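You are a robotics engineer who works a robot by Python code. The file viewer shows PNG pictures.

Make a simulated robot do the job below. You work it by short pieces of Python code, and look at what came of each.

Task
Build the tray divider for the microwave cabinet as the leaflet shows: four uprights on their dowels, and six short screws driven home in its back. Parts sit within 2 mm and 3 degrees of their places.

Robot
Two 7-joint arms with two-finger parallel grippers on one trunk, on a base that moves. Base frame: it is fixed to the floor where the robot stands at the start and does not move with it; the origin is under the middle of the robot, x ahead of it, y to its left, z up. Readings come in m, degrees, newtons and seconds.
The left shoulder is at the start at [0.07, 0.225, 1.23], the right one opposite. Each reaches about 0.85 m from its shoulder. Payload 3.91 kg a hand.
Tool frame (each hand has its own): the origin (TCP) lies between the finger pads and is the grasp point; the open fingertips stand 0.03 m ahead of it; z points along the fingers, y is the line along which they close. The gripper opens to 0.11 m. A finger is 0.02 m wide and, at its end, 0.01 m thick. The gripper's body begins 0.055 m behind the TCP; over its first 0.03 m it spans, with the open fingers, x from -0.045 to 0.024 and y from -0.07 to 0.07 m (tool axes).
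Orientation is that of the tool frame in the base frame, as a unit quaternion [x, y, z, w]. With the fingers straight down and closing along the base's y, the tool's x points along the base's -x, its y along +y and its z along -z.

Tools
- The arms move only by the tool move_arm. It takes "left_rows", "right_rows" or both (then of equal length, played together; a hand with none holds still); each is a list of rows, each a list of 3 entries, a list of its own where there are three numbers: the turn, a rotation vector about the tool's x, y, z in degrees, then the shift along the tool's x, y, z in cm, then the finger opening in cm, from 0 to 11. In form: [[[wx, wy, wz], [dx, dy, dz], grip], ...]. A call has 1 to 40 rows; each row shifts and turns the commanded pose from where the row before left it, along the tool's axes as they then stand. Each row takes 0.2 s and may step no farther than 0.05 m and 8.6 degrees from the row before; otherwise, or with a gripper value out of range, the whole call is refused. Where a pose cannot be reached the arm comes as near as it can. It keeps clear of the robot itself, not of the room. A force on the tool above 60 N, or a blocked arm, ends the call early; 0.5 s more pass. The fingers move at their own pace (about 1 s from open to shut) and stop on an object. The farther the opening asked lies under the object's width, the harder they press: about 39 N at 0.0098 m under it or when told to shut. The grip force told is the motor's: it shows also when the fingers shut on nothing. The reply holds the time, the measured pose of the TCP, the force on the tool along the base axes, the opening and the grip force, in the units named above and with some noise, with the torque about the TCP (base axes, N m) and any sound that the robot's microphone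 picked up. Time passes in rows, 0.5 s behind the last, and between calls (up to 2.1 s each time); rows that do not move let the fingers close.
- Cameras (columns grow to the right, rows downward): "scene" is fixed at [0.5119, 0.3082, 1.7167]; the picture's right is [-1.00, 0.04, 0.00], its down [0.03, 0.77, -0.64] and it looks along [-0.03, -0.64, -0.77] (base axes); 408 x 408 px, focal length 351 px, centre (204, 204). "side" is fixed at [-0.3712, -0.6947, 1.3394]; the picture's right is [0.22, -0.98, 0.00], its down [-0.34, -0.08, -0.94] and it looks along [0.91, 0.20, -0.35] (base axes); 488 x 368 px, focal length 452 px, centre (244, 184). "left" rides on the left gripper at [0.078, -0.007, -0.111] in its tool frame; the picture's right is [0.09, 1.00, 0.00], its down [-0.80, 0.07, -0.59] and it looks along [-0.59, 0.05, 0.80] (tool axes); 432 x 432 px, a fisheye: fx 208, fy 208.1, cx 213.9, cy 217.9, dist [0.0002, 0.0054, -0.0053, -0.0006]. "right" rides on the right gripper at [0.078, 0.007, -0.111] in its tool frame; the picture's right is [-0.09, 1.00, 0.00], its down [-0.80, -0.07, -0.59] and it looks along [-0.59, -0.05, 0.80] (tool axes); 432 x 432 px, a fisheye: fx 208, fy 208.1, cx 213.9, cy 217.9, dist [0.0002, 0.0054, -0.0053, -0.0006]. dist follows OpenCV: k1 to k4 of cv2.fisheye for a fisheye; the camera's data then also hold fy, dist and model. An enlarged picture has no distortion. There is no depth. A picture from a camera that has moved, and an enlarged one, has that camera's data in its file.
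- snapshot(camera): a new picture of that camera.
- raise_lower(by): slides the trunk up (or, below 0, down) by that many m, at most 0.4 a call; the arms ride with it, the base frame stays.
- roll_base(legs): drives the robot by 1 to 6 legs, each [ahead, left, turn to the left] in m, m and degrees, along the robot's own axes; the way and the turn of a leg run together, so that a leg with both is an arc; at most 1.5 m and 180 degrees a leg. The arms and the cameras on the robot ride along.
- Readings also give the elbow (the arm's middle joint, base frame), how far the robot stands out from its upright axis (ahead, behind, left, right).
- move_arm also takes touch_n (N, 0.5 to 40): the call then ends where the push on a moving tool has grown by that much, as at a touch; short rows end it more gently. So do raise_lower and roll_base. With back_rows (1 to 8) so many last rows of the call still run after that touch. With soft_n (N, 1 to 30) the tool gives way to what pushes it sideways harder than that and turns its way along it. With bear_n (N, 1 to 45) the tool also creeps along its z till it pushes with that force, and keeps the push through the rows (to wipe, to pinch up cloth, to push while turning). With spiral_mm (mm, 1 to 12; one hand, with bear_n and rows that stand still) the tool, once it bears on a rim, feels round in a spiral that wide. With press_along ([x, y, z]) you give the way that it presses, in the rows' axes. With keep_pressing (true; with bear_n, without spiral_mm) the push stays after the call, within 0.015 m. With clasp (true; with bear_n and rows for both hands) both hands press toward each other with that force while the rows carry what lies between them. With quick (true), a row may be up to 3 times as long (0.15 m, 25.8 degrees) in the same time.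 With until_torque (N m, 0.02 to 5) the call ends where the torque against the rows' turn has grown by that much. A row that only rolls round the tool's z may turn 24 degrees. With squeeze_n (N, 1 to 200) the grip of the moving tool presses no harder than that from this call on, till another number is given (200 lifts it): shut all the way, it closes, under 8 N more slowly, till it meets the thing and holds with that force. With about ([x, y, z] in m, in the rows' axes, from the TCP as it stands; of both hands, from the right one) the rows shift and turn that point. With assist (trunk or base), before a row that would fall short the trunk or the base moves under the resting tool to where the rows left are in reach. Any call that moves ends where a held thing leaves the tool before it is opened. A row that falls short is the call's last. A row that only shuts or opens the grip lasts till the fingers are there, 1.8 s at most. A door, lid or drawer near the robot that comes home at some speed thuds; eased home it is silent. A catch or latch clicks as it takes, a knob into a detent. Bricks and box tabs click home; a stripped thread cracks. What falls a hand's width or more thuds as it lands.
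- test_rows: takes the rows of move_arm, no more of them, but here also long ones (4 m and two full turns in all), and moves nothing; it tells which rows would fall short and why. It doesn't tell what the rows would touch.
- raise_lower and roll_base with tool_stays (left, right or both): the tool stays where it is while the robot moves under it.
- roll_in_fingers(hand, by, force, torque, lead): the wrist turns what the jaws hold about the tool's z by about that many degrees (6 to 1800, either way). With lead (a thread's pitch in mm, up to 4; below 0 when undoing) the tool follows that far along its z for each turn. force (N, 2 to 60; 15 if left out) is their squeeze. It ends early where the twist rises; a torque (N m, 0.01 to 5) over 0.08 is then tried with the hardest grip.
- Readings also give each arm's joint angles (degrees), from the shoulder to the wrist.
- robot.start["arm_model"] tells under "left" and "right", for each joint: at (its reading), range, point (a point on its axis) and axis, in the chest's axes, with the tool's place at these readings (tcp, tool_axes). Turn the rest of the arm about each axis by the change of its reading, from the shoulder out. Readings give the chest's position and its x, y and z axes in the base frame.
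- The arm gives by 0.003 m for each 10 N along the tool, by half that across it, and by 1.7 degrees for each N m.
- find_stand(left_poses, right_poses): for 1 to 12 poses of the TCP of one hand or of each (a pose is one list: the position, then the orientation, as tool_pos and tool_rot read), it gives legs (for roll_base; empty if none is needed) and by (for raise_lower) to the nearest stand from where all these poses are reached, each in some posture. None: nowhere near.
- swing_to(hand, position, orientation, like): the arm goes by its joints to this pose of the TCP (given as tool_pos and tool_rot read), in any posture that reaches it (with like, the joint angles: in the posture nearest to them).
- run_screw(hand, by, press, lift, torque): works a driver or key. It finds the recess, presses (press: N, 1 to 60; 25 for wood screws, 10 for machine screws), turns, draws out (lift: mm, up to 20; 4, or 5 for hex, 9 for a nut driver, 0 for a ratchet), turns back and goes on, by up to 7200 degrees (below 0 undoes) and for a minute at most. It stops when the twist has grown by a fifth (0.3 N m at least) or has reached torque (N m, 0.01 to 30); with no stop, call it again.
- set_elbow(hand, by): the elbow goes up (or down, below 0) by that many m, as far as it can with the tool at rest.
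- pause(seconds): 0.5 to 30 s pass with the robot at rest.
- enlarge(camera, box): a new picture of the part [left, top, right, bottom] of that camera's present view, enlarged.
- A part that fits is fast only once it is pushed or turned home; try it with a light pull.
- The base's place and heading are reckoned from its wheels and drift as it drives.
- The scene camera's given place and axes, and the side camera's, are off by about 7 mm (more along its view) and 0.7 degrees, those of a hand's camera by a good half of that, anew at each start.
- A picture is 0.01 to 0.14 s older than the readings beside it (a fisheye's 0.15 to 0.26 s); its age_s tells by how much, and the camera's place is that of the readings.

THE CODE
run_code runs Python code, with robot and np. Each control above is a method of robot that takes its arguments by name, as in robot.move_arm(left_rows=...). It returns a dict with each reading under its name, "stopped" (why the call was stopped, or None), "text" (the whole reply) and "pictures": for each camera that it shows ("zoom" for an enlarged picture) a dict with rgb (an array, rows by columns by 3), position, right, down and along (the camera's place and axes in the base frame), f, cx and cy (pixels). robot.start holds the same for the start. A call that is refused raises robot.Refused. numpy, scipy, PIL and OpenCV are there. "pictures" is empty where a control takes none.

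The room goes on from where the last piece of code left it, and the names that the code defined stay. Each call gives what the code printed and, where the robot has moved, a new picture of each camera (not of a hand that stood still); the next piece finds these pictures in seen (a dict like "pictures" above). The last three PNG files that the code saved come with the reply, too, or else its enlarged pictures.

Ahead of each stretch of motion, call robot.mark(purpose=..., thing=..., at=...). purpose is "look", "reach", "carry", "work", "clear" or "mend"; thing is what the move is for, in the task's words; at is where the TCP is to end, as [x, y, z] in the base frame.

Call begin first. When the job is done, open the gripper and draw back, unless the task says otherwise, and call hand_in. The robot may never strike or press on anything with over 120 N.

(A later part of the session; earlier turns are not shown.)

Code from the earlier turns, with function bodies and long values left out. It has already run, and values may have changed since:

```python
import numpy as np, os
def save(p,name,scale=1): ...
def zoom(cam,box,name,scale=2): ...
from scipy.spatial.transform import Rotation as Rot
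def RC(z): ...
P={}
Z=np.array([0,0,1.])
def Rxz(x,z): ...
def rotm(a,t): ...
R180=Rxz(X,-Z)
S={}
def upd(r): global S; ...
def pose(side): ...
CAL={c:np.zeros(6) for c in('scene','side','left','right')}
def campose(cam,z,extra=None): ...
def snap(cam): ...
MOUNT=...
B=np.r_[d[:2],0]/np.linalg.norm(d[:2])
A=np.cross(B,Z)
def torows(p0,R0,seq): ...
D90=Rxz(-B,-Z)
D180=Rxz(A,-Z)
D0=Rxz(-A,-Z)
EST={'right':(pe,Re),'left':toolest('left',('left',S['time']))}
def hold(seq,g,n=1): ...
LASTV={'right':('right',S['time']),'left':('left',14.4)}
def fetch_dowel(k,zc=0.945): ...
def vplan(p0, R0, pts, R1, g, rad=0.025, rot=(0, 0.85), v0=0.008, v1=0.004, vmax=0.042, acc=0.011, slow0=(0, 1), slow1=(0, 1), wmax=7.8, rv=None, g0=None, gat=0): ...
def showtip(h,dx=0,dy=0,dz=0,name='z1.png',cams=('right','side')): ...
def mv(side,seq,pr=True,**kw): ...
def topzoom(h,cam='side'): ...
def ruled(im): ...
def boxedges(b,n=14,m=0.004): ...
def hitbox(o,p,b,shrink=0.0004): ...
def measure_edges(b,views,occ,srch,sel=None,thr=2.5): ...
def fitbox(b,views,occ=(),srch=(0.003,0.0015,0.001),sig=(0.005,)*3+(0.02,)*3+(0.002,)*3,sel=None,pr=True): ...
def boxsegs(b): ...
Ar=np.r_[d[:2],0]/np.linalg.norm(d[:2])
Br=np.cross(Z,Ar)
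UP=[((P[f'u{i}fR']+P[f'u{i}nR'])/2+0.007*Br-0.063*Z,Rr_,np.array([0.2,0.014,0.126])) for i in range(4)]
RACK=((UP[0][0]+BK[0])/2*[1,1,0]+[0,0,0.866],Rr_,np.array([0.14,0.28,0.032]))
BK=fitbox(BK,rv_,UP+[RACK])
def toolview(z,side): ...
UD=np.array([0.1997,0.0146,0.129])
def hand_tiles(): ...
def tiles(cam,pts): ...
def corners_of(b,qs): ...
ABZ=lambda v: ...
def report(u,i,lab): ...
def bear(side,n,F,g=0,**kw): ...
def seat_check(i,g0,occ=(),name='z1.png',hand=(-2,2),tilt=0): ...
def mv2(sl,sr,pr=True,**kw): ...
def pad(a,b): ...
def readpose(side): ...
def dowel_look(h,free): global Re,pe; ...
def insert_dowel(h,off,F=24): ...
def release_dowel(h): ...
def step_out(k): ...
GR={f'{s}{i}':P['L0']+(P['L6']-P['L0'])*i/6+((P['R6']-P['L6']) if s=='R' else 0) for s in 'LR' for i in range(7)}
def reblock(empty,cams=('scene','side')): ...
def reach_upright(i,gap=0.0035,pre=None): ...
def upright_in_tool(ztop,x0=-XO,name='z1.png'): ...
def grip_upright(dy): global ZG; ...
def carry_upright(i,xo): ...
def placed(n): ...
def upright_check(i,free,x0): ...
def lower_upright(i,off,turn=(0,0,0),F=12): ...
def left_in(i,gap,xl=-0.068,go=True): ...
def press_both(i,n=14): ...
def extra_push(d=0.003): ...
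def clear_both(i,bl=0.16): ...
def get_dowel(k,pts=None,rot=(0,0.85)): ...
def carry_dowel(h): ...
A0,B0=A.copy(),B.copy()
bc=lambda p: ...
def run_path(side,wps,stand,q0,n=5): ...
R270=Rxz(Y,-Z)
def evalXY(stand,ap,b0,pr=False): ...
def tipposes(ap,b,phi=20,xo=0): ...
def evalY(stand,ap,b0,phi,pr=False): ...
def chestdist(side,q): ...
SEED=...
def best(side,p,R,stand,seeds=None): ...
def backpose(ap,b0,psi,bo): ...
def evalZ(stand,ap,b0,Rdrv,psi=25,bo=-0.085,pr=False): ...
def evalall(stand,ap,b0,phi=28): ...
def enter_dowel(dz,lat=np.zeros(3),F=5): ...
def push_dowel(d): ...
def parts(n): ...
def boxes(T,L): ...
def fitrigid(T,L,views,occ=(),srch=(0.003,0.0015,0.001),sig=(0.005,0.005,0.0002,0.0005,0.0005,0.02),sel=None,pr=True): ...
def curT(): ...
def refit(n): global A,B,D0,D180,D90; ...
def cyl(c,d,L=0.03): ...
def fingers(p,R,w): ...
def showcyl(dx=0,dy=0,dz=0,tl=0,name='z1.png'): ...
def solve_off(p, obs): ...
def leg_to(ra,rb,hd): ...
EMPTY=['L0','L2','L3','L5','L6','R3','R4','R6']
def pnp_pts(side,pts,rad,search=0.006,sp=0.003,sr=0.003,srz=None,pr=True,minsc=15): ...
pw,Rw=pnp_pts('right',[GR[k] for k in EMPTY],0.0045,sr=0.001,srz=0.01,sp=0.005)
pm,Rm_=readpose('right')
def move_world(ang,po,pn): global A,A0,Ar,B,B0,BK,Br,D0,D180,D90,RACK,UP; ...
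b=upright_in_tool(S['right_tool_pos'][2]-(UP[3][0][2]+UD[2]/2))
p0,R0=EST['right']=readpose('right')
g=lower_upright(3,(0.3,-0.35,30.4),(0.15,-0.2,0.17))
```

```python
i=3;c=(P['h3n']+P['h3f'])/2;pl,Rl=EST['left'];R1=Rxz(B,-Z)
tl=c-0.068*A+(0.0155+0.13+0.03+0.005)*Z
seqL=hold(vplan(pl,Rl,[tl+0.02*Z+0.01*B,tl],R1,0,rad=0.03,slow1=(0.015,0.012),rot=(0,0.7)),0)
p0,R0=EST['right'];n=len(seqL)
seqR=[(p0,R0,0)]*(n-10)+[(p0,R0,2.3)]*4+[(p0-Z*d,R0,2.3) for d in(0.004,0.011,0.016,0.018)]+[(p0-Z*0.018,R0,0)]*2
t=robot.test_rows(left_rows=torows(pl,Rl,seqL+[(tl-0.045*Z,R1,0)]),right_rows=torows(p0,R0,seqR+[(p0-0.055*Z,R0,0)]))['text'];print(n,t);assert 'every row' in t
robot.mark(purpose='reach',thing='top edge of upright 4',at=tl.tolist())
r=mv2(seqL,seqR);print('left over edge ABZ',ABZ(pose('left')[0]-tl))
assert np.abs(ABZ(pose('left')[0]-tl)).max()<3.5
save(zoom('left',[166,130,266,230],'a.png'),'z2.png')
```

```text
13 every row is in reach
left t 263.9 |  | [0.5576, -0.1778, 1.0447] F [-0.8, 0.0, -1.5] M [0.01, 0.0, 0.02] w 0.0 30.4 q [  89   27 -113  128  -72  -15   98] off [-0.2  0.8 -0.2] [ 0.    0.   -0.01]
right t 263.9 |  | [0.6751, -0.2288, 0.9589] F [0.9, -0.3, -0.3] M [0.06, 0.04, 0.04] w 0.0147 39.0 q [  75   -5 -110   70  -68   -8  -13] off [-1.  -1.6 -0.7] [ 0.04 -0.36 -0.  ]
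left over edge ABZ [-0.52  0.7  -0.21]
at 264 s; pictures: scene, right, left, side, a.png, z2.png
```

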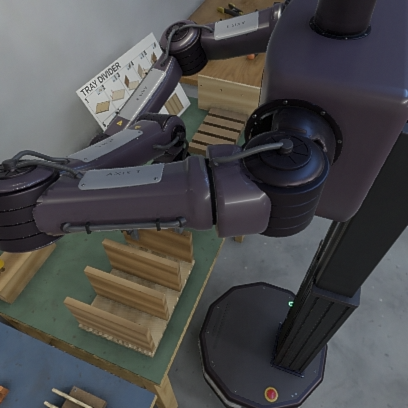

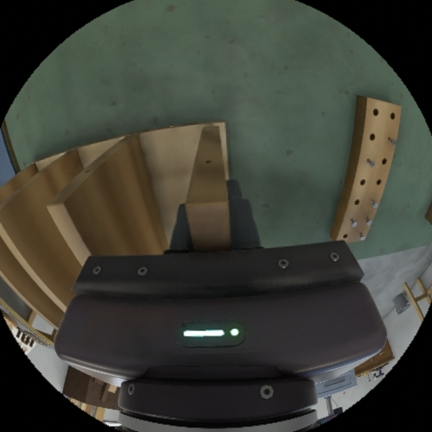

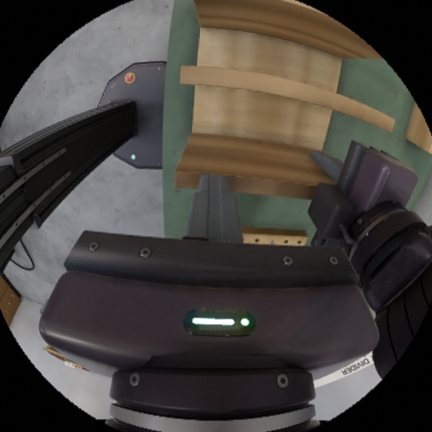

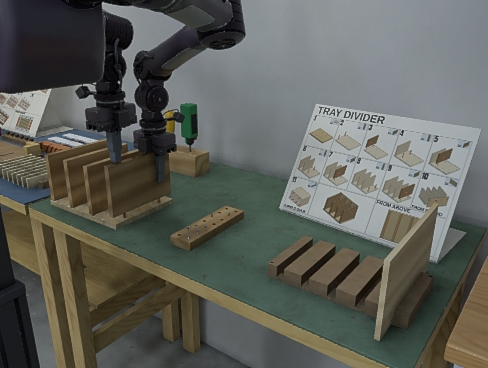

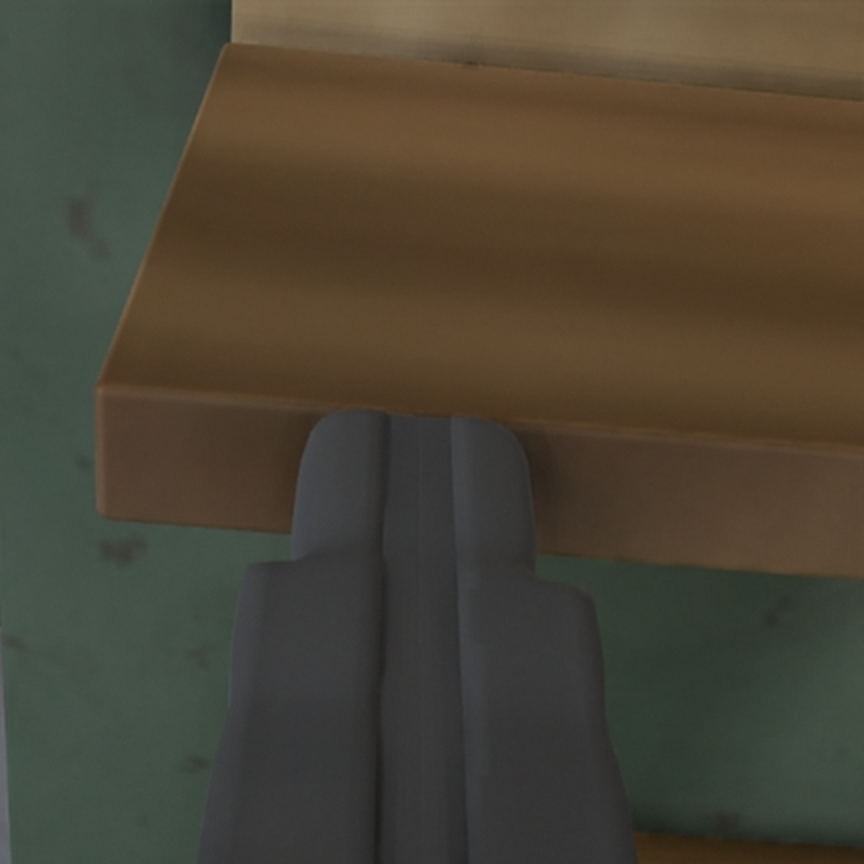

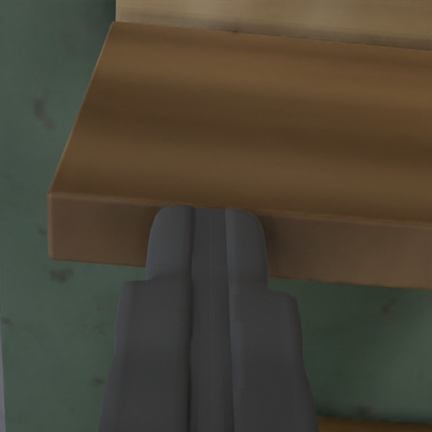

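```python
r=press_both(3,15)
uf=seat_check(3,0.5,placed(3))
```

```text
left t 267.0 |  | [0.5556, -0.1784, 1.0248] F [1.1, 3.5, 45.9] M [0.05, 0.14, 0.05] w 0.0 29.9 q [  86   27 -114  124  -70  -18   94] off [ -2.1  -0.1 -20. ] [ 0.03 -0.25 -0.1 ]
right t 267.0 |  | [0.6755, -0.2284, 0.9397] F [-0.4, -1.9, 44.7] M [0.15, 0.07, -0.06] w 0.0147 38.9 q [  73   -7 -111   66  -66   -8  -16] off [ -0.3  -0.6 -19.7] [-0.13 -0.44 -0.22]
fit n [26, 18, 41, 28, 32, 34] med 0.09 d [ 0.03  0.08 -0.3 ] [-0.02 -0.06  0.11] dims [199.7  14.6 129. ] sd [0.04 0.05 0.07] [0.07 0.04 0.03]
seated bottom-centre off ABZ [0.09 0.06 0.7 ] turn about A,B,Z [-0.02 -0.06  0.11]
gap near, far dowel mm [0.1 0.3]
at 267 s; pictures: scene, right, left, side, z1.png
```

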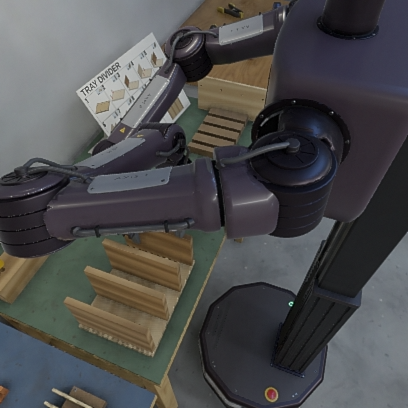

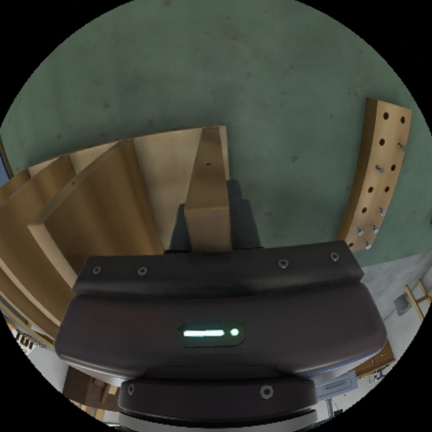

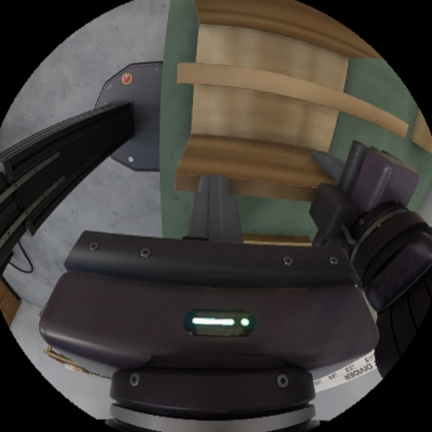

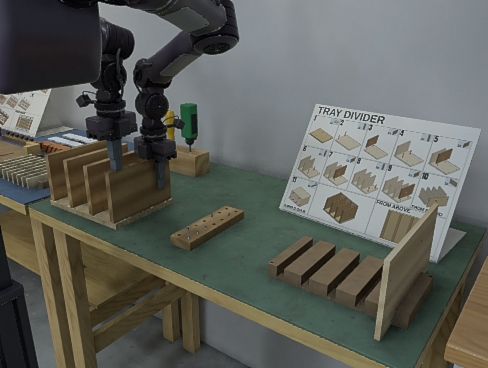

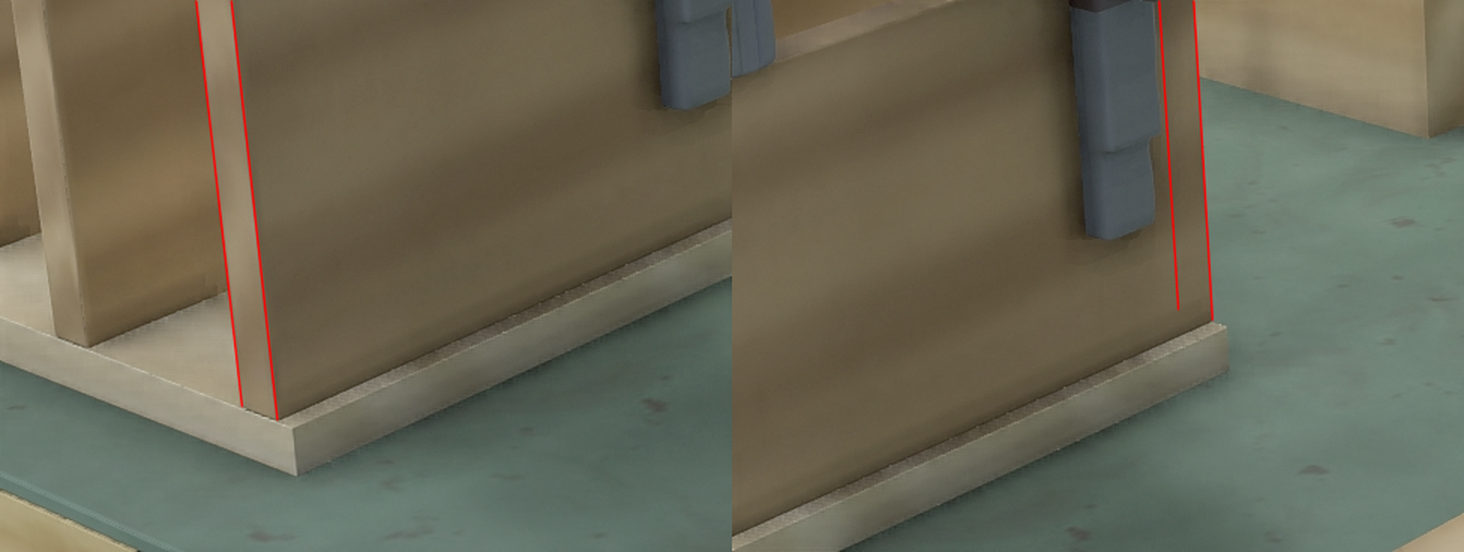

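```python
import inspect
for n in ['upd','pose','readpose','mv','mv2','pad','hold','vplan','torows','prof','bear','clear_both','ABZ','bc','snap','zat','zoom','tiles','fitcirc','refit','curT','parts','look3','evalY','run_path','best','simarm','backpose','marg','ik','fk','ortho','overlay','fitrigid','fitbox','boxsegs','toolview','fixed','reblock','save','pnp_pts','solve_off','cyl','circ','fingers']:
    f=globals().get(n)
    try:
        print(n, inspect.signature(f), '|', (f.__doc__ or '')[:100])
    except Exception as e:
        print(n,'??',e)
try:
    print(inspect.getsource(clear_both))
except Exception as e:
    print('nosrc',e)
print(EST)
print(A,B,A0,B0)
print(curT())
print(P)
print(BK,RACK)
print(GR)
```

```text
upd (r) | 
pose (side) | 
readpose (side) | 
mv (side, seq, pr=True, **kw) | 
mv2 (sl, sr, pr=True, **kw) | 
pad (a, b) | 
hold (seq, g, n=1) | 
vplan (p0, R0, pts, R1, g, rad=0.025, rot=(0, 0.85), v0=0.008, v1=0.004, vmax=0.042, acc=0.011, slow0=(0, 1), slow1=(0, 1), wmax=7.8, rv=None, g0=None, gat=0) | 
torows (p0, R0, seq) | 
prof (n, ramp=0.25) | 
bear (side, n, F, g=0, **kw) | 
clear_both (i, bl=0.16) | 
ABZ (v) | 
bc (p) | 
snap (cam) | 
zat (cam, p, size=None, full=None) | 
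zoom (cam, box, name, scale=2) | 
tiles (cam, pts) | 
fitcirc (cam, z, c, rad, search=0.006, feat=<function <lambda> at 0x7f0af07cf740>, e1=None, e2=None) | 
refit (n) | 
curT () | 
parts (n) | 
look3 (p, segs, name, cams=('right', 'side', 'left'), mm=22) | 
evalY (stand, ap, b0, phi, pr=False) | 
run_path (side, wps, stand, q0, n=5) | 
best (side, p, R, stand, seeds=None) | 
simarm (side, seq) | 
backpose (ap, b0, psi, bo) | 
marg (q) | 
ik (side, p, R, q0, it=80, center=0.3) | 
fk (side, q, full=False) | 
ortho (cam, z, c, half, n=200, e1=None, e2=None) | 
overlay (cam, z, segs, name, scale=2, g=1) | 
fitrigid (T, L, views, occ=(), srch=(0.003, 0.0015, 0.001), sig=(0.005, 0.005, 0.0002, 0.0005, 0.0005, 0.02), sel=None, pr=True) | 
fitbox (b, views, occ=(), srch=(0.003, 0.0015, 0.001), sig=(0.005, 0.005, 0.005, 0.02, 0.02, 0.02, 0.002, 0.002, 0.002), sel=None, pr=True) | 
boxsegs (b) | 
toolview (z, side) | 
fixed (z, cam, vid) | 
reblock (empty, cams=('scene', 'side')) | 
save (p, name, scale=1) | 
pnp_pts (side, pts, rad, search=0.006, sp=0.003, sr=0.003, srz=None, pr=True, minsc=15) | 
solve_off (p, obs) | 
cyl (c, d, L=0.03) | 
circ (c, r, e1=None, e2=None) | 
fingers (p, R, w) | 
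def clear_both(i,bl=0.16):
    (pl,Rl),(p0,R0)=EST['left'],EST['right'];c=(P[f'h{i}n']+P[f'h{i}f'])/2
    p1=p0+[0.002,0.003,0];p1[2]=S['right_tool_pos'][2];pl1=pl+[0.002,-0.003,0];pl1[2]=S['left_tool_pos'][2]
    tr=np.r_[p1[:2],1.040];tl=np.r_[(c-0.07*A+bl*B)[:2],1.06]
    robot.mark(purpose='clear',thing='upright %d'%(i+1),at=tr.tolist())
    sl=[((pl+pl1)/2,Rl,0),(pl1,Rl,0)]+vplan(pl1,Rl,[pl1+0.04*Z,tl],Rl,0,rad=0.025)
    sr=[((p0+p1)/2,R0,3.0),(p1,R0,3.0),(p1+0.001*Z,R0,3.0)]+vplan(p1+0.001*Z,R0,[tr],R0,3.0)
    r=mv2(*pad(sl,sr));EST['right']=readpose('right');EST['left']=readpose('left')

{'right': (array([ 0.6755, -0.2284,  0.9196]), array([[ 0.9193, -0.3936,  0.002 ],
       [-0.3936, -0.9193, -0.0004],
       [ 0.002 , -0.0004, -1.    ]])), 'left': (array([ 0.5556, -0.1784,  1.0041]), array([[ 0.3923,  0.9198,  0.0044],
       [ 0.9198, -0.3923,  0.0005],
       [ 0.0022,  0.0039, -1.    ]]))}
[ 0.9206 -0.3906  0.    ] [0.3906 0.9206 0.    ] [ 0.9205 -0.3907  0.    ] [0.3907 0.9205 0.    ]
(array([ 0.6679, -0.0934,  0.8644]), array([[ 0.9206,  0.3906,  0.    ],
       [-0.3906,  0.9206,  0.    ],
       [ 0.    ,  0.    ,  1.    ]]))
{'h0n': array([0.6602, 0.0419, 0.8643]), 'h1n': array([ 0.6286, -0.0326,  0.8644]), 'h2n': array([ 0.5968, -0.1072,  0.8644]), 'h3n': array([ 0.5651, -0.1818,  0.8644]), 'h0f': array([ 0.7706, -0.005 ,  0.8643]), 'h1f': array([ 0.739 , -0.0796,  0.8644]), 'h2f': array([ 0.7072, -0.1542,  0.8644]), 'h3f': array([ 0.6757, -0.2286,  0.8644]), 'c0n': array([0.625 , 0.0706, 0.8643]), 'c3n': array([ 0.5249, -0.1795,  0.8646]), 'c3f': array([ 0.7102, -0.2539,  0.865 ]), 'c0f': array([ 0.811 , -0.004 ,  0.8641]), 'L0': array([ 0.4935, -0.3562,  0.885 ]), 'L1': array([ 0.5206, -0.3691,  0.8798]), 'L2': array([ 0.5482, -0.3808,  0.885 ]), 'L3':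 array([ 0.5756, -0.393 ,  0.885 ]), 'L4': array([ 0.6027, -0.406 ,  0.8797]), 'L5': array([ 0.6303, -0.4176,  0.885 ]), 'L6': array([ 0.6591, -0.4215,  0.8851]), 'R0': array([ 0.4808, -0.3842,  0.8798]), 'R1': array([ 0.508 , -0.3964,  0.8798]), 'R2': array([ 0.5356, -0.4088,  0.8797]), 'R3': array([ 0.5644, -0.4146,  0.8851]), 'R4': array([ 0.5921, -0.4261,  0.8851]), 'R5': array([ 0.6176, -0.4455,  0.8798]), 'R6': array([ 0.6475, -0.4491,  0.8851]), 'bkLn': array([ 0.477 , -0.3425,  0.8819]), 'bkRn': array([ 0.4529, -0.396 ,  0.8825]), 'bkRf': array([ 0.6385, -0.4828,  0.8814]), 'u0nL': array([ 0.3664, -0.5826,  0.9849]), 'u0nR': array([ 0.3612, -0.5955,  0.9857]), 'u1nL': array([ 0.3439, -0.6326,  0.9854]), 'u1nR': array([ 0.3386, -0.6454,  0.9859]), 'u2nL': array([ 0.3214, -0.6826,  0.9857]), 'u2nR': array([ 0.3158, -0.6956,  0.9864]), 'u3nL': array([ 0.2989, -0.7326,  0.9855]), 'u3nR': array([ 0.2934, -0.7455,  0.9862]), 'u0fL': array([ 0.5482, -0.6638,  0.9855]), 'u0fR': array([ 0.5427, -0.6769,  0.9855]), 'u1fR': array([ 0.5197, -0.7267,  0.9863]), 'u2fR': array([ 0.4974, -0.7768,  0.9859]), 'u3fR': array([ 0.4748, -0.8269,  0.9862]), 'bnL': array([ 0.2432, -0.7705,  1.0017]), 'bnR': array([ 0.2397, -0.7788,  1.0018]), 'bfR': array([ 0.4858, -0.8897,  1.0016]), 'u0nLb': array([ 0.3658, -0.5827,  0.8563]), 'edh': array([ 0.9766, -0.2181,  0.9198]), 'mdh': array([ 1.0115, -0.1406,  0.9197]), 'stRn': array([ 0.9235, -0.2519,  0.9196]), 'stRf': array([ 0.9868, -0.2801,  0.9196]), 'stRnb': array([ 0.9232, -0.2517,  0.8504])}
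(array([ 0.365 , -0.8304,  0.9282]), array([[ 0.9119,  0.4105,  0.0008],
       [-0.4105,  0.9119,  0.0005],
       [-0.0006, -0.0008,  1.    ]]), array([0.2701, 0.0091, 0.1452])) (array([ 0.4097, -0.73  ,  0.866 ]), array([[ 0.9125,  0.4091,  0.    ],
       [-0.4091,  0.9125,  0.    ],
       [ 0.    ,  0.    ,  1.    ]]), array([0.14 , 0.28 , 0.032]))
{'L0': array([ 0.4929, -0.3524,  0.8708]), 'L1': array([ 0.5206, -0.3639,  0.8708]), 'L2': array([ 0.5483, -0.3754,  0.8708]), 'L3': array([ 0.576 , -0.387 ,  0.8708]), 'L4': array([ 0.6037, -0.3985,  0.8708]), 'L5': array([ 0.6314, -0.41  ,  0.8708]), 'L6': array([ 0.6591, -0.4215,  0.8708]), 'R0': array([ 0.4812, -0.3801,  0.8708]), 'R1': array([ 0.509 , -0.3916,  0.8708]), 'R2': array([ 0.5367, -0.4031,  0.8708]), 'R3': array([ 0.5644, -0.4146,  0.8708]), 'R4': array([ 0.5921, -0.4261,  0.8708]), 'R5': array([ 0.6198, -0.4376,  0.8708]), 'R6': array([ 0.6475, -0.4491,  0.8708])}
at 267 s; pictures: none, as the robot has not moved
```

```python
for c in ['scene','side','right']:
    z=snap(c); save(z,c+'.png',2)
```

```text
at 267 s; pictures: scene.png, side.png, right.png
```

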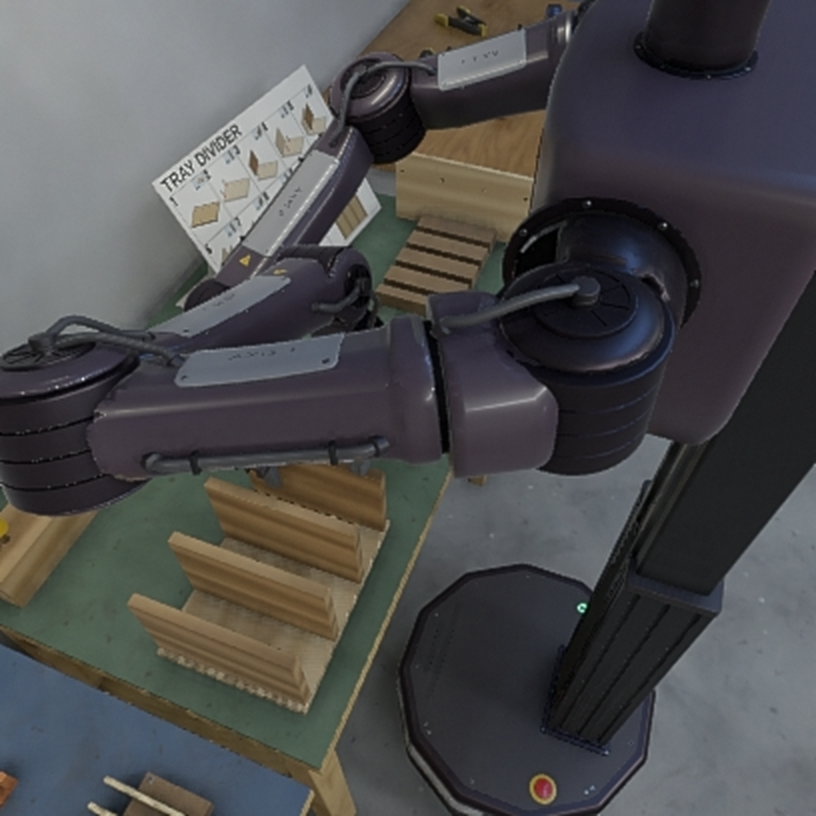

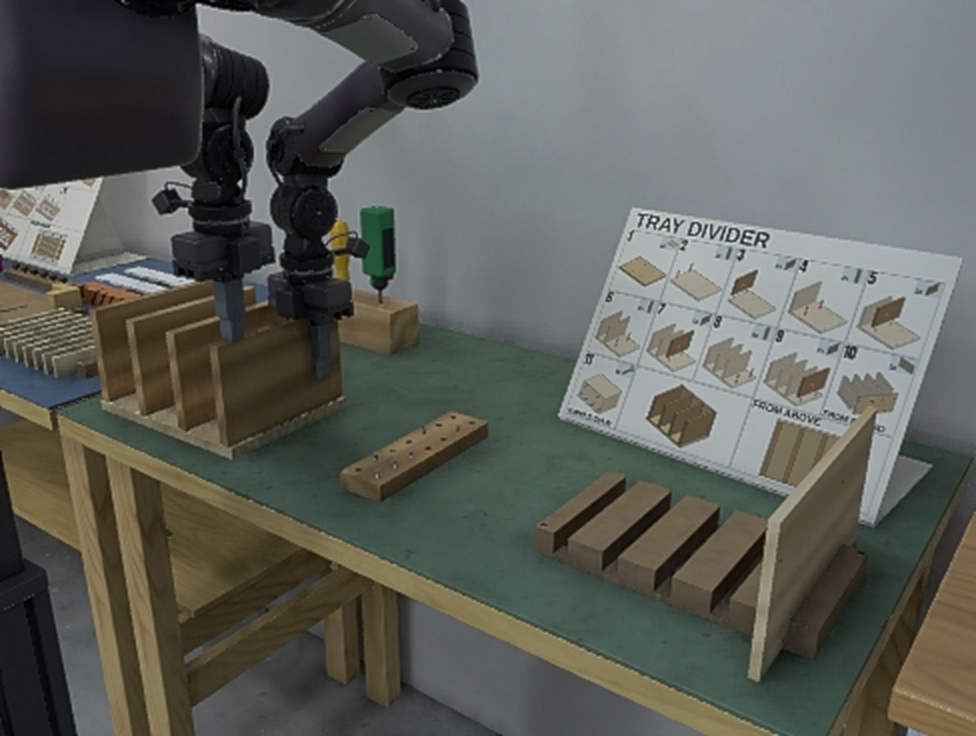

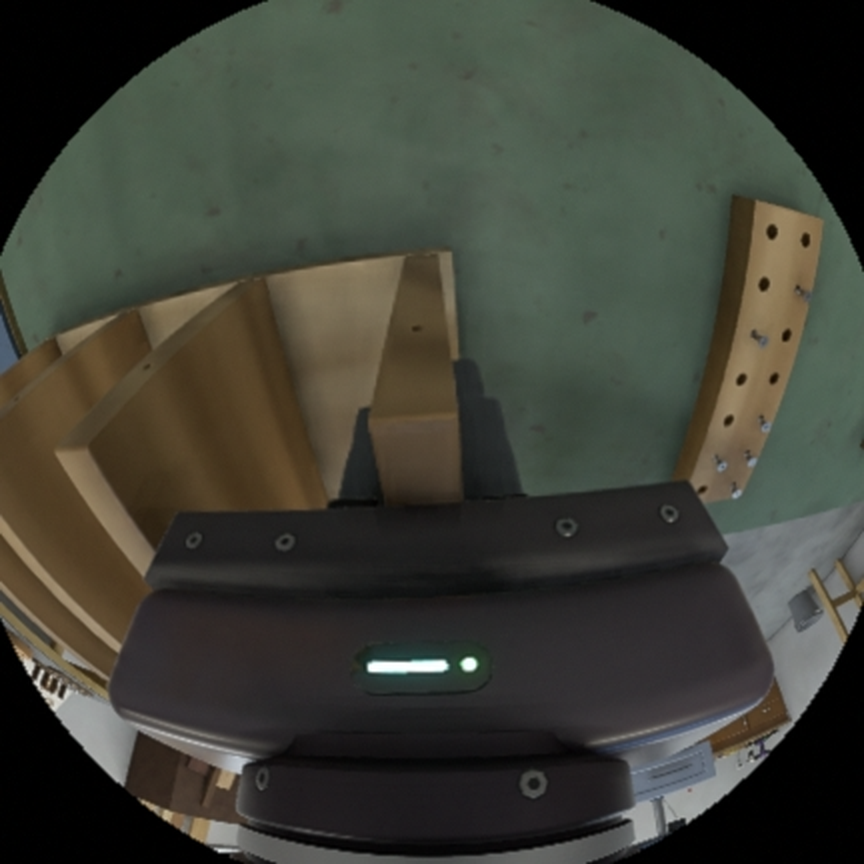

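```python
zoom('side',[270,170,352,232],'z1.png',2)
zoom('side',[400,150,482,212],'z2.png',2)
zoom('side',[360,195,482,287],'z3.png',2)
print({k:v for k,v in S.items() if k not in('pictures','text')})
```

```text
{'stopped': None, 'time': 267.0, 'left_tool_pos': [0.5556, -0.1784, 1.0248], 'left_tool_rot': [0.834, 0.551, 0.002, 0.001], 'left_wrist_force': [1.1, 3.5, 45.9], 'left_moment': [0.05, 0.14, 0.05], 'left_grip_width': 0.0, 'left_finger_force': 29.9, 'left_joint angles': [85.9, 26.9, -114.4, 124.1, -69.9, -17.6, 94.3], 'left_elbow': [0.71, 0.0415, 1.3861], 'right_tool_pos': [0.6755, -0.2284, 0.9397], 'right_tool_rot': [0.98, -0.201, 0.001, 0.0], 'right_wrist_force': [-0.4, -1.9, 44.7], 'right_moment': [0.15, 0.07, -0.06], 'right_grip_width': 0.0147, 'right_finger_force': 38.9, 'right_joint angles': [73.1, -6.9, -111.0, 65.6, -66.0, -7.8, -15.5], 'right_elbow': [0.5192, -0.4372, 1.321], 'trunk travel left (down, up)': [-0.91, 0.03], 'robot x, y, heading': [0.2575, -0.1431, -22.2], 'stands out': [0.518, 0.265, 0.416, 0.287], 'chest position': [0.2572, -0.1433, 1.414], 'chest axes': [[0.9236, -0.3833, 0.0022], [0.3833, 0.9236, 0.0003], [-0.0022, 0.0006, 1.0]], 'arm_model': {'left': {'at': [164.66, 7.25, -116.4, 116.99, -33.37, 57.98, -146.65], 'range': [[-66.0, 170.0], [-23.0, 147.0], [-147.0, 147.0], [2.0, 144.0], [-84.0, 84.0], [-115.0, 115.0], [-172.0, 172.0]], 'point': [[0.0674, 0.1573, 0.0], [0.0674, 0.2273, -0.0001], [0.0909, 0.2388, 0.086], [0.1547, 0.2479, 0.2869], [0.2464, -0.0001, 0.1786], [0.2996, -0.0351, 0.139], [0.2998, -0.0352, 0.084]], 'axis': [[0.0, -1.0, 0.0019], [-0.9649, 0.0005, 0.2626], [-0.2605, -0.128, -0.957], [0.8495, 0.4406, -0.2902], [-0.4403, 0.2892, -0.85], [0.5496, 0.8355, -0.0004], [-0.0032, 0.0026, 1.0]], 'slides': [False, False, False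, False, False, False, False], 'tcp': [0.3002, -0.0356, -0.051], 'tool_axes': [[-1.0, -0.0002, -0.0032], [-0.0002, 1.0, -0.0026], [0.0032, -0.0026, -1.0]]}, 'right': {'at': [25.48, 136.33, -12.78, 119.49, -83.76, 44.91, 105.97], 'range': [[-66.0, 170.0], [-23.0, 147.0], [-147.0, 147.0], [2.0, 144.0], [-84.0, 84.0], [-115.0, 115.0], [-172.0, 172.0]], 'point': [[0.0674, -0.1527, 0.0006], [0.0674, -0.2227, 0.0007], [0.0393, -0.2847, 0.0596], [-0.0074, -0.4327, 0.2025], [0.2748, -0.3891, 0.1954], [0.2896, -0.4402, 0.1425], [0.2898, -0.4404, 0.0875]], 'axis': [[0.0, -1.0, 0.0019], [-0.9018, -0.0008, -0.4321], [-0.3125, -0.6893, 0.6536], [-0.0914, 0.7067, 0.7016], [0.1934, -0.6785, 0.7087], [0.9611, 0.2761, 0.0021], [0.0031, -0.0031, -1.0]], 'slides': [False, False, False, False, False, False, False], 'tcp': [0.2902, -0.4408, -0.0475], 'tool_axes': [[-1.0, -0.0011, -0.0031], [-0.001, 1.0, -0.0031], [0.0031, -0.0031, -1.0]]}}, 'left_mean force': [1.48, 2.69, 31.84], 'right_mean force': [-1.23, -2.67, 33.14], "left joints allow a turn about the tool's z of": [70.0, -80.0], "right joints allow a turn about the tool's z of": [230.0, -120.0], 'stopped in row 8 (right hand)': "the force on the tool changed by as much as was asked; the commanded pose now lies on the row's line, as far along as the tool got", 'stopped in row 10 (right hand)': "the force on the tool changed by as much as was asked; the commanded pose now lies on the row's line, as far along as the tool got", 'stopped in row 9 (right hand)': "the force on the tool changed by as much as was asked; the commanded pose now lies on the row's line, as far along as the tool got", 'stopped in row 5 (right hand)': "the force on the tool changed by as much as was asked; the commanded pose now lies on the row's line, as far along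 as the tool got", 'stopped in row 7 (right hand)': "the force on the tool changed by as much as was asked; the commanded pose now lies on the row's line, as far along as the tool got"}
at 267 s; pictures: z1.png, z2.png, z3.png
```

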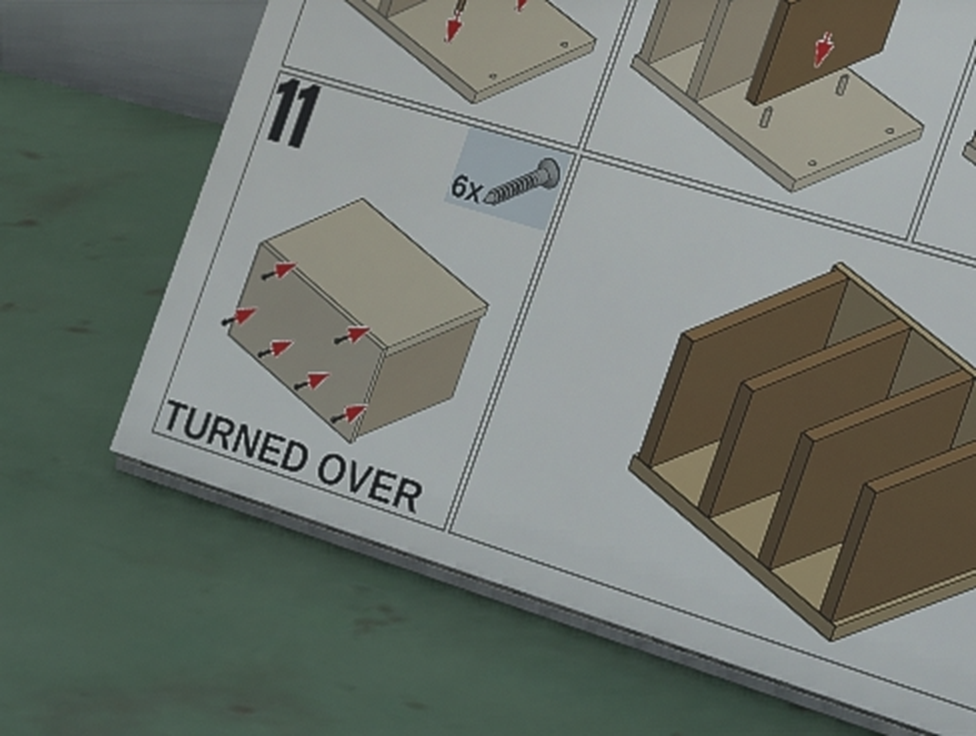

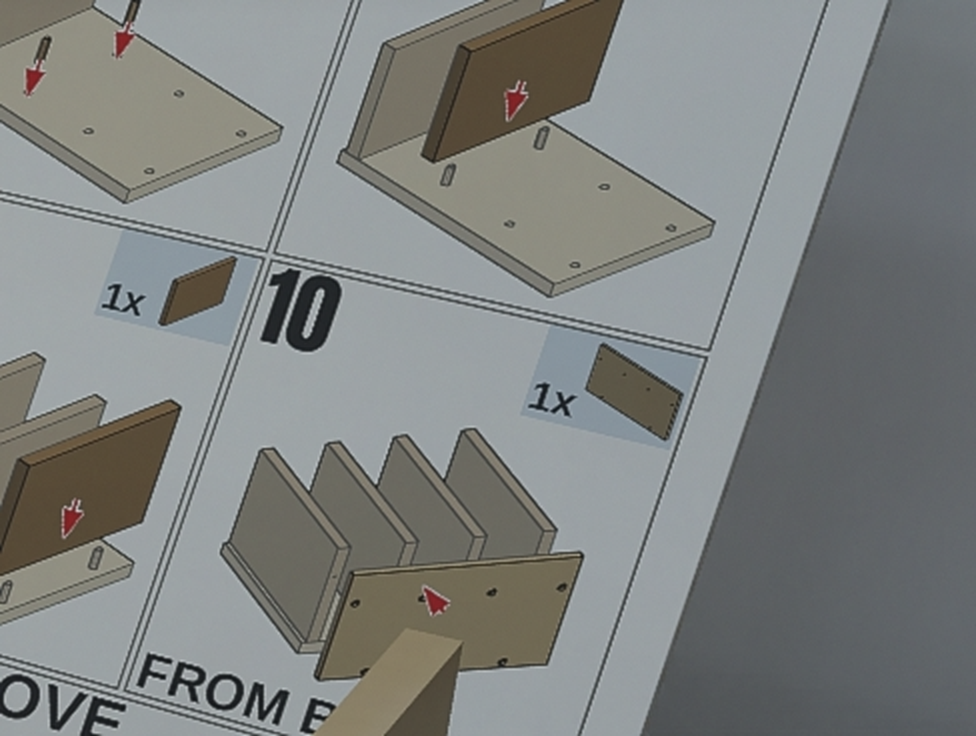

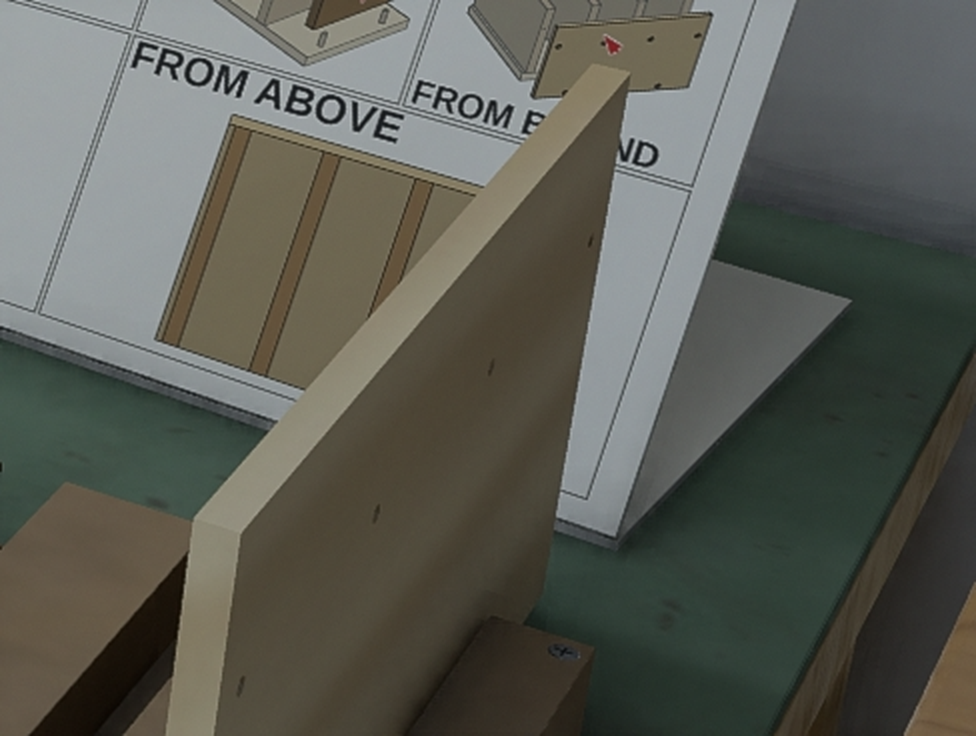

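```python
print(MOUNT,CAL)
print(SEED)
x,y,h=S['robot x, y, heading'];print(bc([x,y,0]),h-np.degrees(np.arctan2(A0[1],A0[0])))
print(np.array([A0,B0])@np.array([x,y,0]), np.array([A0,B0])@curT()[0])
```

```text
{'right': (array([ 0.0778,  0.0068, -0.1113]), array([[-0.0864, -0.8011, -0.5922],
       [ 0.9963, -0.0697, -0.0512],
       [-0.0003, -0.5945,  0.8041]])), 'left': (array([ 0.0778, -0.0068, -0.1113]), array([[ 0.0864, -0.8011, -0.5922],
       [ 0.9963,  0.0697,  0.0512],
       [ 0.0003, -0.5945,  0.8041]]))} {'scene': array([-0.015 , -0.0036,  0.0019, -0.0024, -0.0006, -0.0049]), 'side': array([-0.0023,  0.0084, -0.0007, -0.0071, -0.0033, -0.0079]), 'left': array([-0.0084, -0.0005, -0.0005,  0.0005,  0.0019,  0.0015]), 'right': array([-0.0002,  0.0004, -0.0001, -0.0011, -0.0014,  0.0009])}
{'left': [[90, 30, -110, 95, -65, -10, None], [15, 10, -15, 90, 0, -90, None], [150, 10, -120, 110, -40, 50, None]], 'right': [[80, 30, -105, 90, -65, -10, None], [15, 20, -20, 90, 0, -60, None], [10, 50, -70, 100, 60, -20, None]]}
[ 0.293 -0.033  0.   ] 0.8005204006640554
[ 0.2929 -0.0311] [0.6513 0.175 ]
at 267 s; pictures: none, as the robot has not moved
```

```python
stand=(0.293,-0.031,0.5,1.414)
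ql=np.array(S['left_joint angles']);qr=np.array(S['right_joint angles'])
import time;t0=time.time()
for ap in(0.74,0.77,0.80):
    for phi in(20,30):
        evalY(stand,ap,0.055,phi)
print(time.time()-t0)
for ap in(0.74,0.77,0.80):
    for psi,bo in((0,0),(15,0),(25,0),(15,-0.081),(25,-0.081)):
        m,q=best('right',*backpose(ap,0.055,psi,bo),stand);print(ap,psi,bo,int(m),q.round(),'chest %.3f'%chestdist('right',q))
print(time.time()-t0)
```

```text
(0.293, -0.031, 0.5, 1.414) 0.74 0.055 20 R [16, 13, 24, 25, 20, 23, 6, -22] L [19, 11, 16, 23, 33, 21, 18, 12, 14]
(0.293, -0.031, 0.5, 1.414) 0.74 0.055 30 R [16, 7, 21, 25, 21, 24, 16, 2] L [19, 8, 12, 19, 27, 22, 22, 12, 11]
(0.293, -0.031, 0.5, 1.414) 0.77 0.055 20 R [16, 13, 23, 26, 28, 20, 11, -6] L [19, 11, 16, 23, 34, 25, 26, 12, 13]
(0.293, -0.031, 0.5, 1.414) 0.77 0.055 30 R [16, 7, 20, 25, 25, 28, 15, 6] L [19, 8, 12, 19, 28, 27, 24, 15, 11]
(0.293, -0.031, 0.5, 1.414) 0.8 0.055 20 R [16, 13, 23, 28, 31, 17, 9, 2] L [19, 11, 16, 23, 34, 29, 28, 13, 13]
(0.293, -0.031, 0.5, 1.414) 0.8 0.055 30 R [16, 7, 19, 25, 28, 27, 12, 11] L [19, 8, 12, 18, 28, 32, 27, 19, 11]
5.970287322998047
0.74 0 0 -16 [-19.  -4. -72.  86.  72.  20. -90.] chest -0.028
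0.74 15 0 14 [-15.  10. -74.  97.  60.  14. -90.] chest -0.010
0.74 25 0 33 [-19.  16. -66. 103.  42.  14. -93.] chest -0.005
0.74 15 -0.081 26 [-23.  22. -65. 108.  53.  16. -88.] chest -0.005
0.74 25 -0.081 31 [-30.  26. -52. 113.  33.  17. -90.] chest 0.003
0.77 0 0 -10 [-15.  -4. -69.  85.  70.  17. -90.] chest -0.024
0.77 15 0 20 [-12.   9. -72.  96.  58.  10. -89.] chest -0.005
0.77 25 0 34 [-16.  15. -64. 102.  40.  11. -91.] chest -0.003
0.77 15 -0.081 33 [-20.  21. -63. 107.  51.  13. -87.] chest 0.000
0.77 25 -0.081 32 [-27.  24. -50. 111.  30.  15. -89.] chest 0.006
0.8 0 0 -5 [-10.  -5. -69.  83.  70.  12. -88.] chest -0.019
0.8 15 0 25 [ -8.   9. -70.  94.  56.   8. -87.] chest -0.002
0.8 25 0 35 [-13.  13. -61. 100.  38.   9. -89.] chest -0.001
0.8 15 -0.081 35 [-16.  20. -61. 106.  49.  10. -85.] chest 0.005
0.8 25 -0.081 34 [-23.  22. -48. 110.  28.  12. -87.] chest 0.009
6.996383190155029
at 267 s; pictures: none, as the robot has not moved
```

```python
for ap in(0.76,0.79):
    for nm,Rd in(('180',R180),('270',R270),('225',rotm(Z,np.radians(45))@R180),('135',rotm(Z,np.radians(-45))@R180)):
        print(nm,end=' ');evalZ(stand,ap,0.055,Rd,psi=22,bo=0)
evalZ(stand,0.78,0.055,R270,psi=22,bo=0,pr=True)
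print(R180,R270)
evalY(stand,0.78,0.055,30,pr=True)
```

```text
180 (0.293, -0.031, 0.5, 1.414) 0.76 0.055 [6, 19, 7, 3, 11, 5, 10, 25, 14, 17, 29]
270 (0.293, -0.031, 0.5, 1.414) 0.76 0.055 [13, 19, 7, 3, 11, 5, 10, 25, 14, 17, 29]
225 (0.293, -0.031, 0.5, 1.414) 0.76 0.055 [13, 19, 7, 3, 11, 5, 10, 25, 14, 17, 29]
135 (0.293, -0.031, 0.5, 1.414) 0.76 0.055 [14, 19, 7, 3, 11, 5, 10, 25, 14, 17, 29]
180 (0.293, -0.031, 0.5, 1.414) 0.79 0.055 [6, 19, 7, 3, 11, 5, 15, 24, 13, 17, 31]
270 (0.293, -0.031, 0.5, 1.414) 0.79 0.055 [13, 19, 7, 3, 11, 5, 15, 24, 13, 17, 31]
225 (0.293, -0.031, 0.5, 1.414) 0.79 0.055 [13, 19, 7, 3, 11, 5, 15, 24, 13, 17, 31]
135 (0.293, -0.031, 0.5, 1.414) 0.79 0.055 [14, 19, 7, 3, 11, 5, 15, 24, 13, 17, 31]
(0.293, -0.031, 0.5, 1.414) 0.78 0.055 [13, 19, 7, 3, 11, 5, 14, 24, 13, 17, 31]
drv [ 63.  -2.  -1.  16.  -2. -79. -86.]
drvup [ 59.  -2.  -1.  37.  -4. -96. -85.]
R0 [  86.  -16. -110.   87.  -71.   -2.  103.]
R5 [  85.  -19. -111.   54.  -71.    8.   75.]
R0up [125. -11. -99. 100. -67.  31. 114.]
R5up [ 120.  -17. -113.   69.  -71.   39.   86.]
s0 [ 143.   46. -132.  129.  -69.   27.   74.]
s3 [ 138.    2. -119.  110.  -48.   37.  108.]
sb [ 130.   28. -133.  104.  -61.   29.   70.]
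bk [ 48.  30.   7.  20.  47. -94. 102.]
lay [-13.  13. -66. 100.  46.  10. -90.]
[[ 1.  0. -0.]
 [ 0. -1. -0.]
 [ 0.  0. -1.]] [[ 0.  1. -0.]
 [ 1.  0. -0.]
 [ 0.  0. -1.]]
(0.293, -0.031, 0.5, 1.414) 0.78 0.055 30 R [16, 7, 20, 25, 26, 27, 14, 8] L [19, 8, 12, 19, 28, 29, 25, 16, 11]
p3 [  74.   -7. -112.   66.  -65.   -7.  -15.] [ 0.64 -0.2   1.33]
g [  77.  -16. -124.   52.  -67.   37.  -19.] [ 0.64 -0.15  1.34]
t20 [  86.    0. -124.   56.  -63.   24.  -30.] [ 0.66 -0.24  1.38]
t40 [  87.   13. -118.   84.  -58.   -9.  -18.] [ 0.66 -0.3   1.39]
t60 [  81.   18. -117.  103.  -58.  -45.   -9.] [ 0.65 -0.33  1.36]
t75 [  70.   19. -119.  107.  -50.  -72.  -13.] [ 0.63 -0.33  1.31]
t90 [  67.    9. -133.  101.  -43.  -91.   -4.] [ 0.63 -0.28  1.28]
out [  57.   17. -125.  115.  -43. -107.  -14.] [ 0.6  -0.32  1.25]
pr [  92.   24. -120.  124.  -64.  -14.   96.] [0.64 0.3  1.41]
gup [ 100.   41. -136.   85.  -76.   30.  -54.] [0.59 0.38 1.44]
g [  85.   41. -130.   80.  -71.   22.  -54.] [0.59 0.39 1.38]
t20 [  87.   23. -123.   67.  -65.   18.  -45.] [0.64 0.3  1.39]
t40 [  87.   41. -116.   94.  -56.  -12.  -38.] [0.6  0.38 1.39]
t60 [  75.   56. -114.  115.  -35.  -45.  -50.] [0.53 0.44 1.36]
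t75 [  56.   61. -119.  118.   25.  -55.  -98.] [0.49 0.45 1.32]
t90 [  27.   53. -108.  108.   68.  -39. -132.] [0.44 0.43 1.24]
out [  -3.   58.  -85.  122.   73.  -26. -151.] [0.35 0.44 1.24]
at 267 s; pictures: none, as the robot has not moved
```

```python
PHI=28;XG=0.010;DG=0.034
T0=curT();RG=rotm(B,np.radians(PHI))@D180
gl=T0[0]+XG*A+0.1212*B+(0.1298-DG)*Z;gr=T0[0]+XG*A-0.1212*B+(0.1298-DG)*Z
(pl,Rl),(p0,R0)=EST['left'],EST['right']
p1=p0+[0.002,0.003,0];p1[2]=S['right_tool_pos'][2];pl1=pl+[0.002,-0.003,0];pl1[2]=S['left_tool_pos'][2]
up=0.004*Z
sl=[((pl+pl1)/2,Rl,0),(pl1,Rl,0)]+vplan(pl1,Rl,[pl1+0.035*Z,np.r_[(gl+0.012*A)[:2],1.062],gl+up],RG,4.2,rad=0.03,rot=(0.12,0.78),g0=0,gat=0.03,slow1=(0.05,0.018))
sr=[((p0+p1)/2,R0,3.2),(p1,R0,3.2),(p1+0.001*Z,R0,3.2)]
b=vplan(p1+0.001*Z,R0,[p1+0.017*Z-0.004*A,gr+up],RG,3.8,rad=0.012,rot=(0.15,1.0),vmax=0.008,v0=0.003,v1=0.002,acc=0.002,wmax=3.2)
print(len(sl),len(sr)+len(b))
sl,sr=pad(sl,sr+b)
for (p,R,g),(p2,R2,g2) in zip(sl,sr):
    low=min((p2+R2@[x,0,-0.055])[2] for x in(-0.045,0.024))-0.9943
    print(ABZ(p-T0[0]).round(),ABZ(p2-T0[0]).round(),'palm %.1f'%(low*1000),np.degrees(Rot.from_matrix(R@RG.T).magnitude()).round(),np.degrees(Rot.from_matrix(R2@RG.T).magnitude()).round())
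t=robot.test_rows(left_rows=torows(*EST['left'],sl),right_rows=torows(*EST['right'],sr));print(t['text'])
```

```text
22 16
[ -69. -123.  150.] [  60. -120.   65.] palm -9.7 93.0 28.0
[ -67. -124.  160.] [  60. -118.   75.] palm 0.3 93.0 28.0
[ -67. -123.  174.] [  60. -118.   76.] palm 1.3 93.0 28.0
[ -64. -115.  190.] [  60. -118.   80.] palm 4.9 93.0 28.0
[-57. -96. 196.] [  58. -118.   85.] palm 9.8 91.0 28.0
[-48. -72. 196.] [  55. -118.   89.] palm 13.5 83.0 26.0
[-41. -52. 196.] [  51. -118.   92.] palm 15.4 76.0 24.0
[-35. -34. 196.] [  46. -119.   94.] palm 15.6 68.0 21.0
[-28. -18. 196.] [  41. -119.   95.] palm 14.7 60.0 18.0
[-23.  -2. 197.] [  37. -119.   96.] palm 13.6 53.0 15.0
[-17.  14. 197.] [  32. -120.   96.] palm 12.4 45.0 12.0
[-11.  30. 197.] [  27. -120.   97.] palm 11.1 37.0 9.0
[ -5.  47. 197.] [  22. -120.   98.] palm 9.7 29.0 6.0
[  1.  64. 197.] [  17. -121.   99.] palm 8.4 22.0 3.0
[  8.  83. 197.] [  13. -121.   99.] palm 7.5 14.0 1.0
[ 15. 104. 196.] [  10. -121.  100.] palm 7.2 6.0 0.0
[ 19. 117. 186.] [  10. -121.  100.] palm 7.2 1.0 0.0
[ 18. 121. 165.] [  10. -121.  100.] palm 7.2 0.0 0.0
[ 15. 121. 144.] [  10. -121.  100.] palm 7.2 0.0 0.0
[ 13. 121. 126.] [  10. -121.  100.] palm 7.2 0.0 0.0
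[ 11. 121. 109.] [  10. -121.  100.] palm 7.2 0.0 0.0
[ 10. 121. 100.] [  10. -121.  100.] palm 7.2 0.0 0.0
every row is in reach
at 267 s; pictures: scene, side
```

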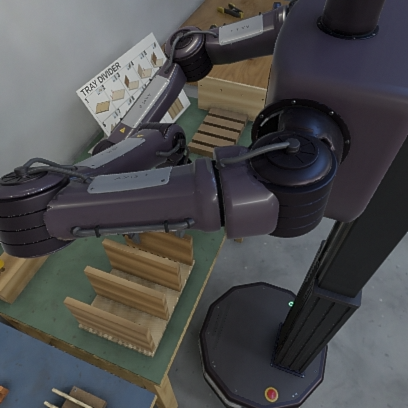

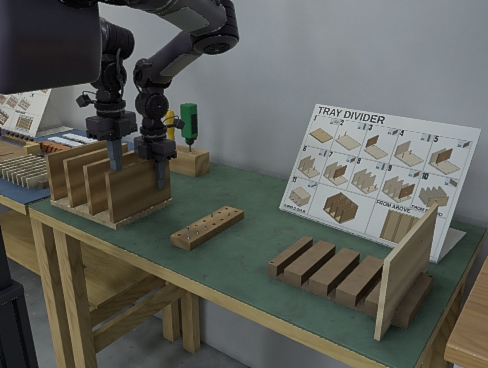

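```python
robot.mark(purpose='reach',thing='the two outer uprights, to turn the divider onto its front',at=gl.tolist())
r=mv2(hold(sl,4.2,1),hold(sr,3.8,1))
for s_,g_ in(('left',gl),('right',gr)):
    p,R=readpose(s_);print(s_,ABZ(p-g_),np.degrees(Rot.from_matrix(R@RG.T).as_rotvec()@np.stack([A,B,Z],1)).round(2))
```

```text
left t 272.3 |  | [0.7264, 0.0143, 0.9673] F [-1.1, -0.1, 0.5] M [-0.02, -0.02, -0.01] w 0.0425 0.0 q [  90   42 -134   84  -68   22  -52] off [2.  0.  3.1] [ 0.43  0.64 -0.15]
right t 272.3 |  | [0.6292, -0.2097, 0.9655] F [-0.2, 0.0, 0.8] M [0.0, 0.01, 0.0] w 0.038 0.1 q [  75  -13 -116   54  -74   27  -22] off [-0.6 -0.8  1.3] [-0.24  0.41 -0.23]
left [1.84 1.26 7.38] [ 0.14  0.7  -0.1 ]
right [ 0.05 -0.94  5.31] [-0.41  0.3  -0.23]
at 272 s; pictures: scene, right, left, side
```

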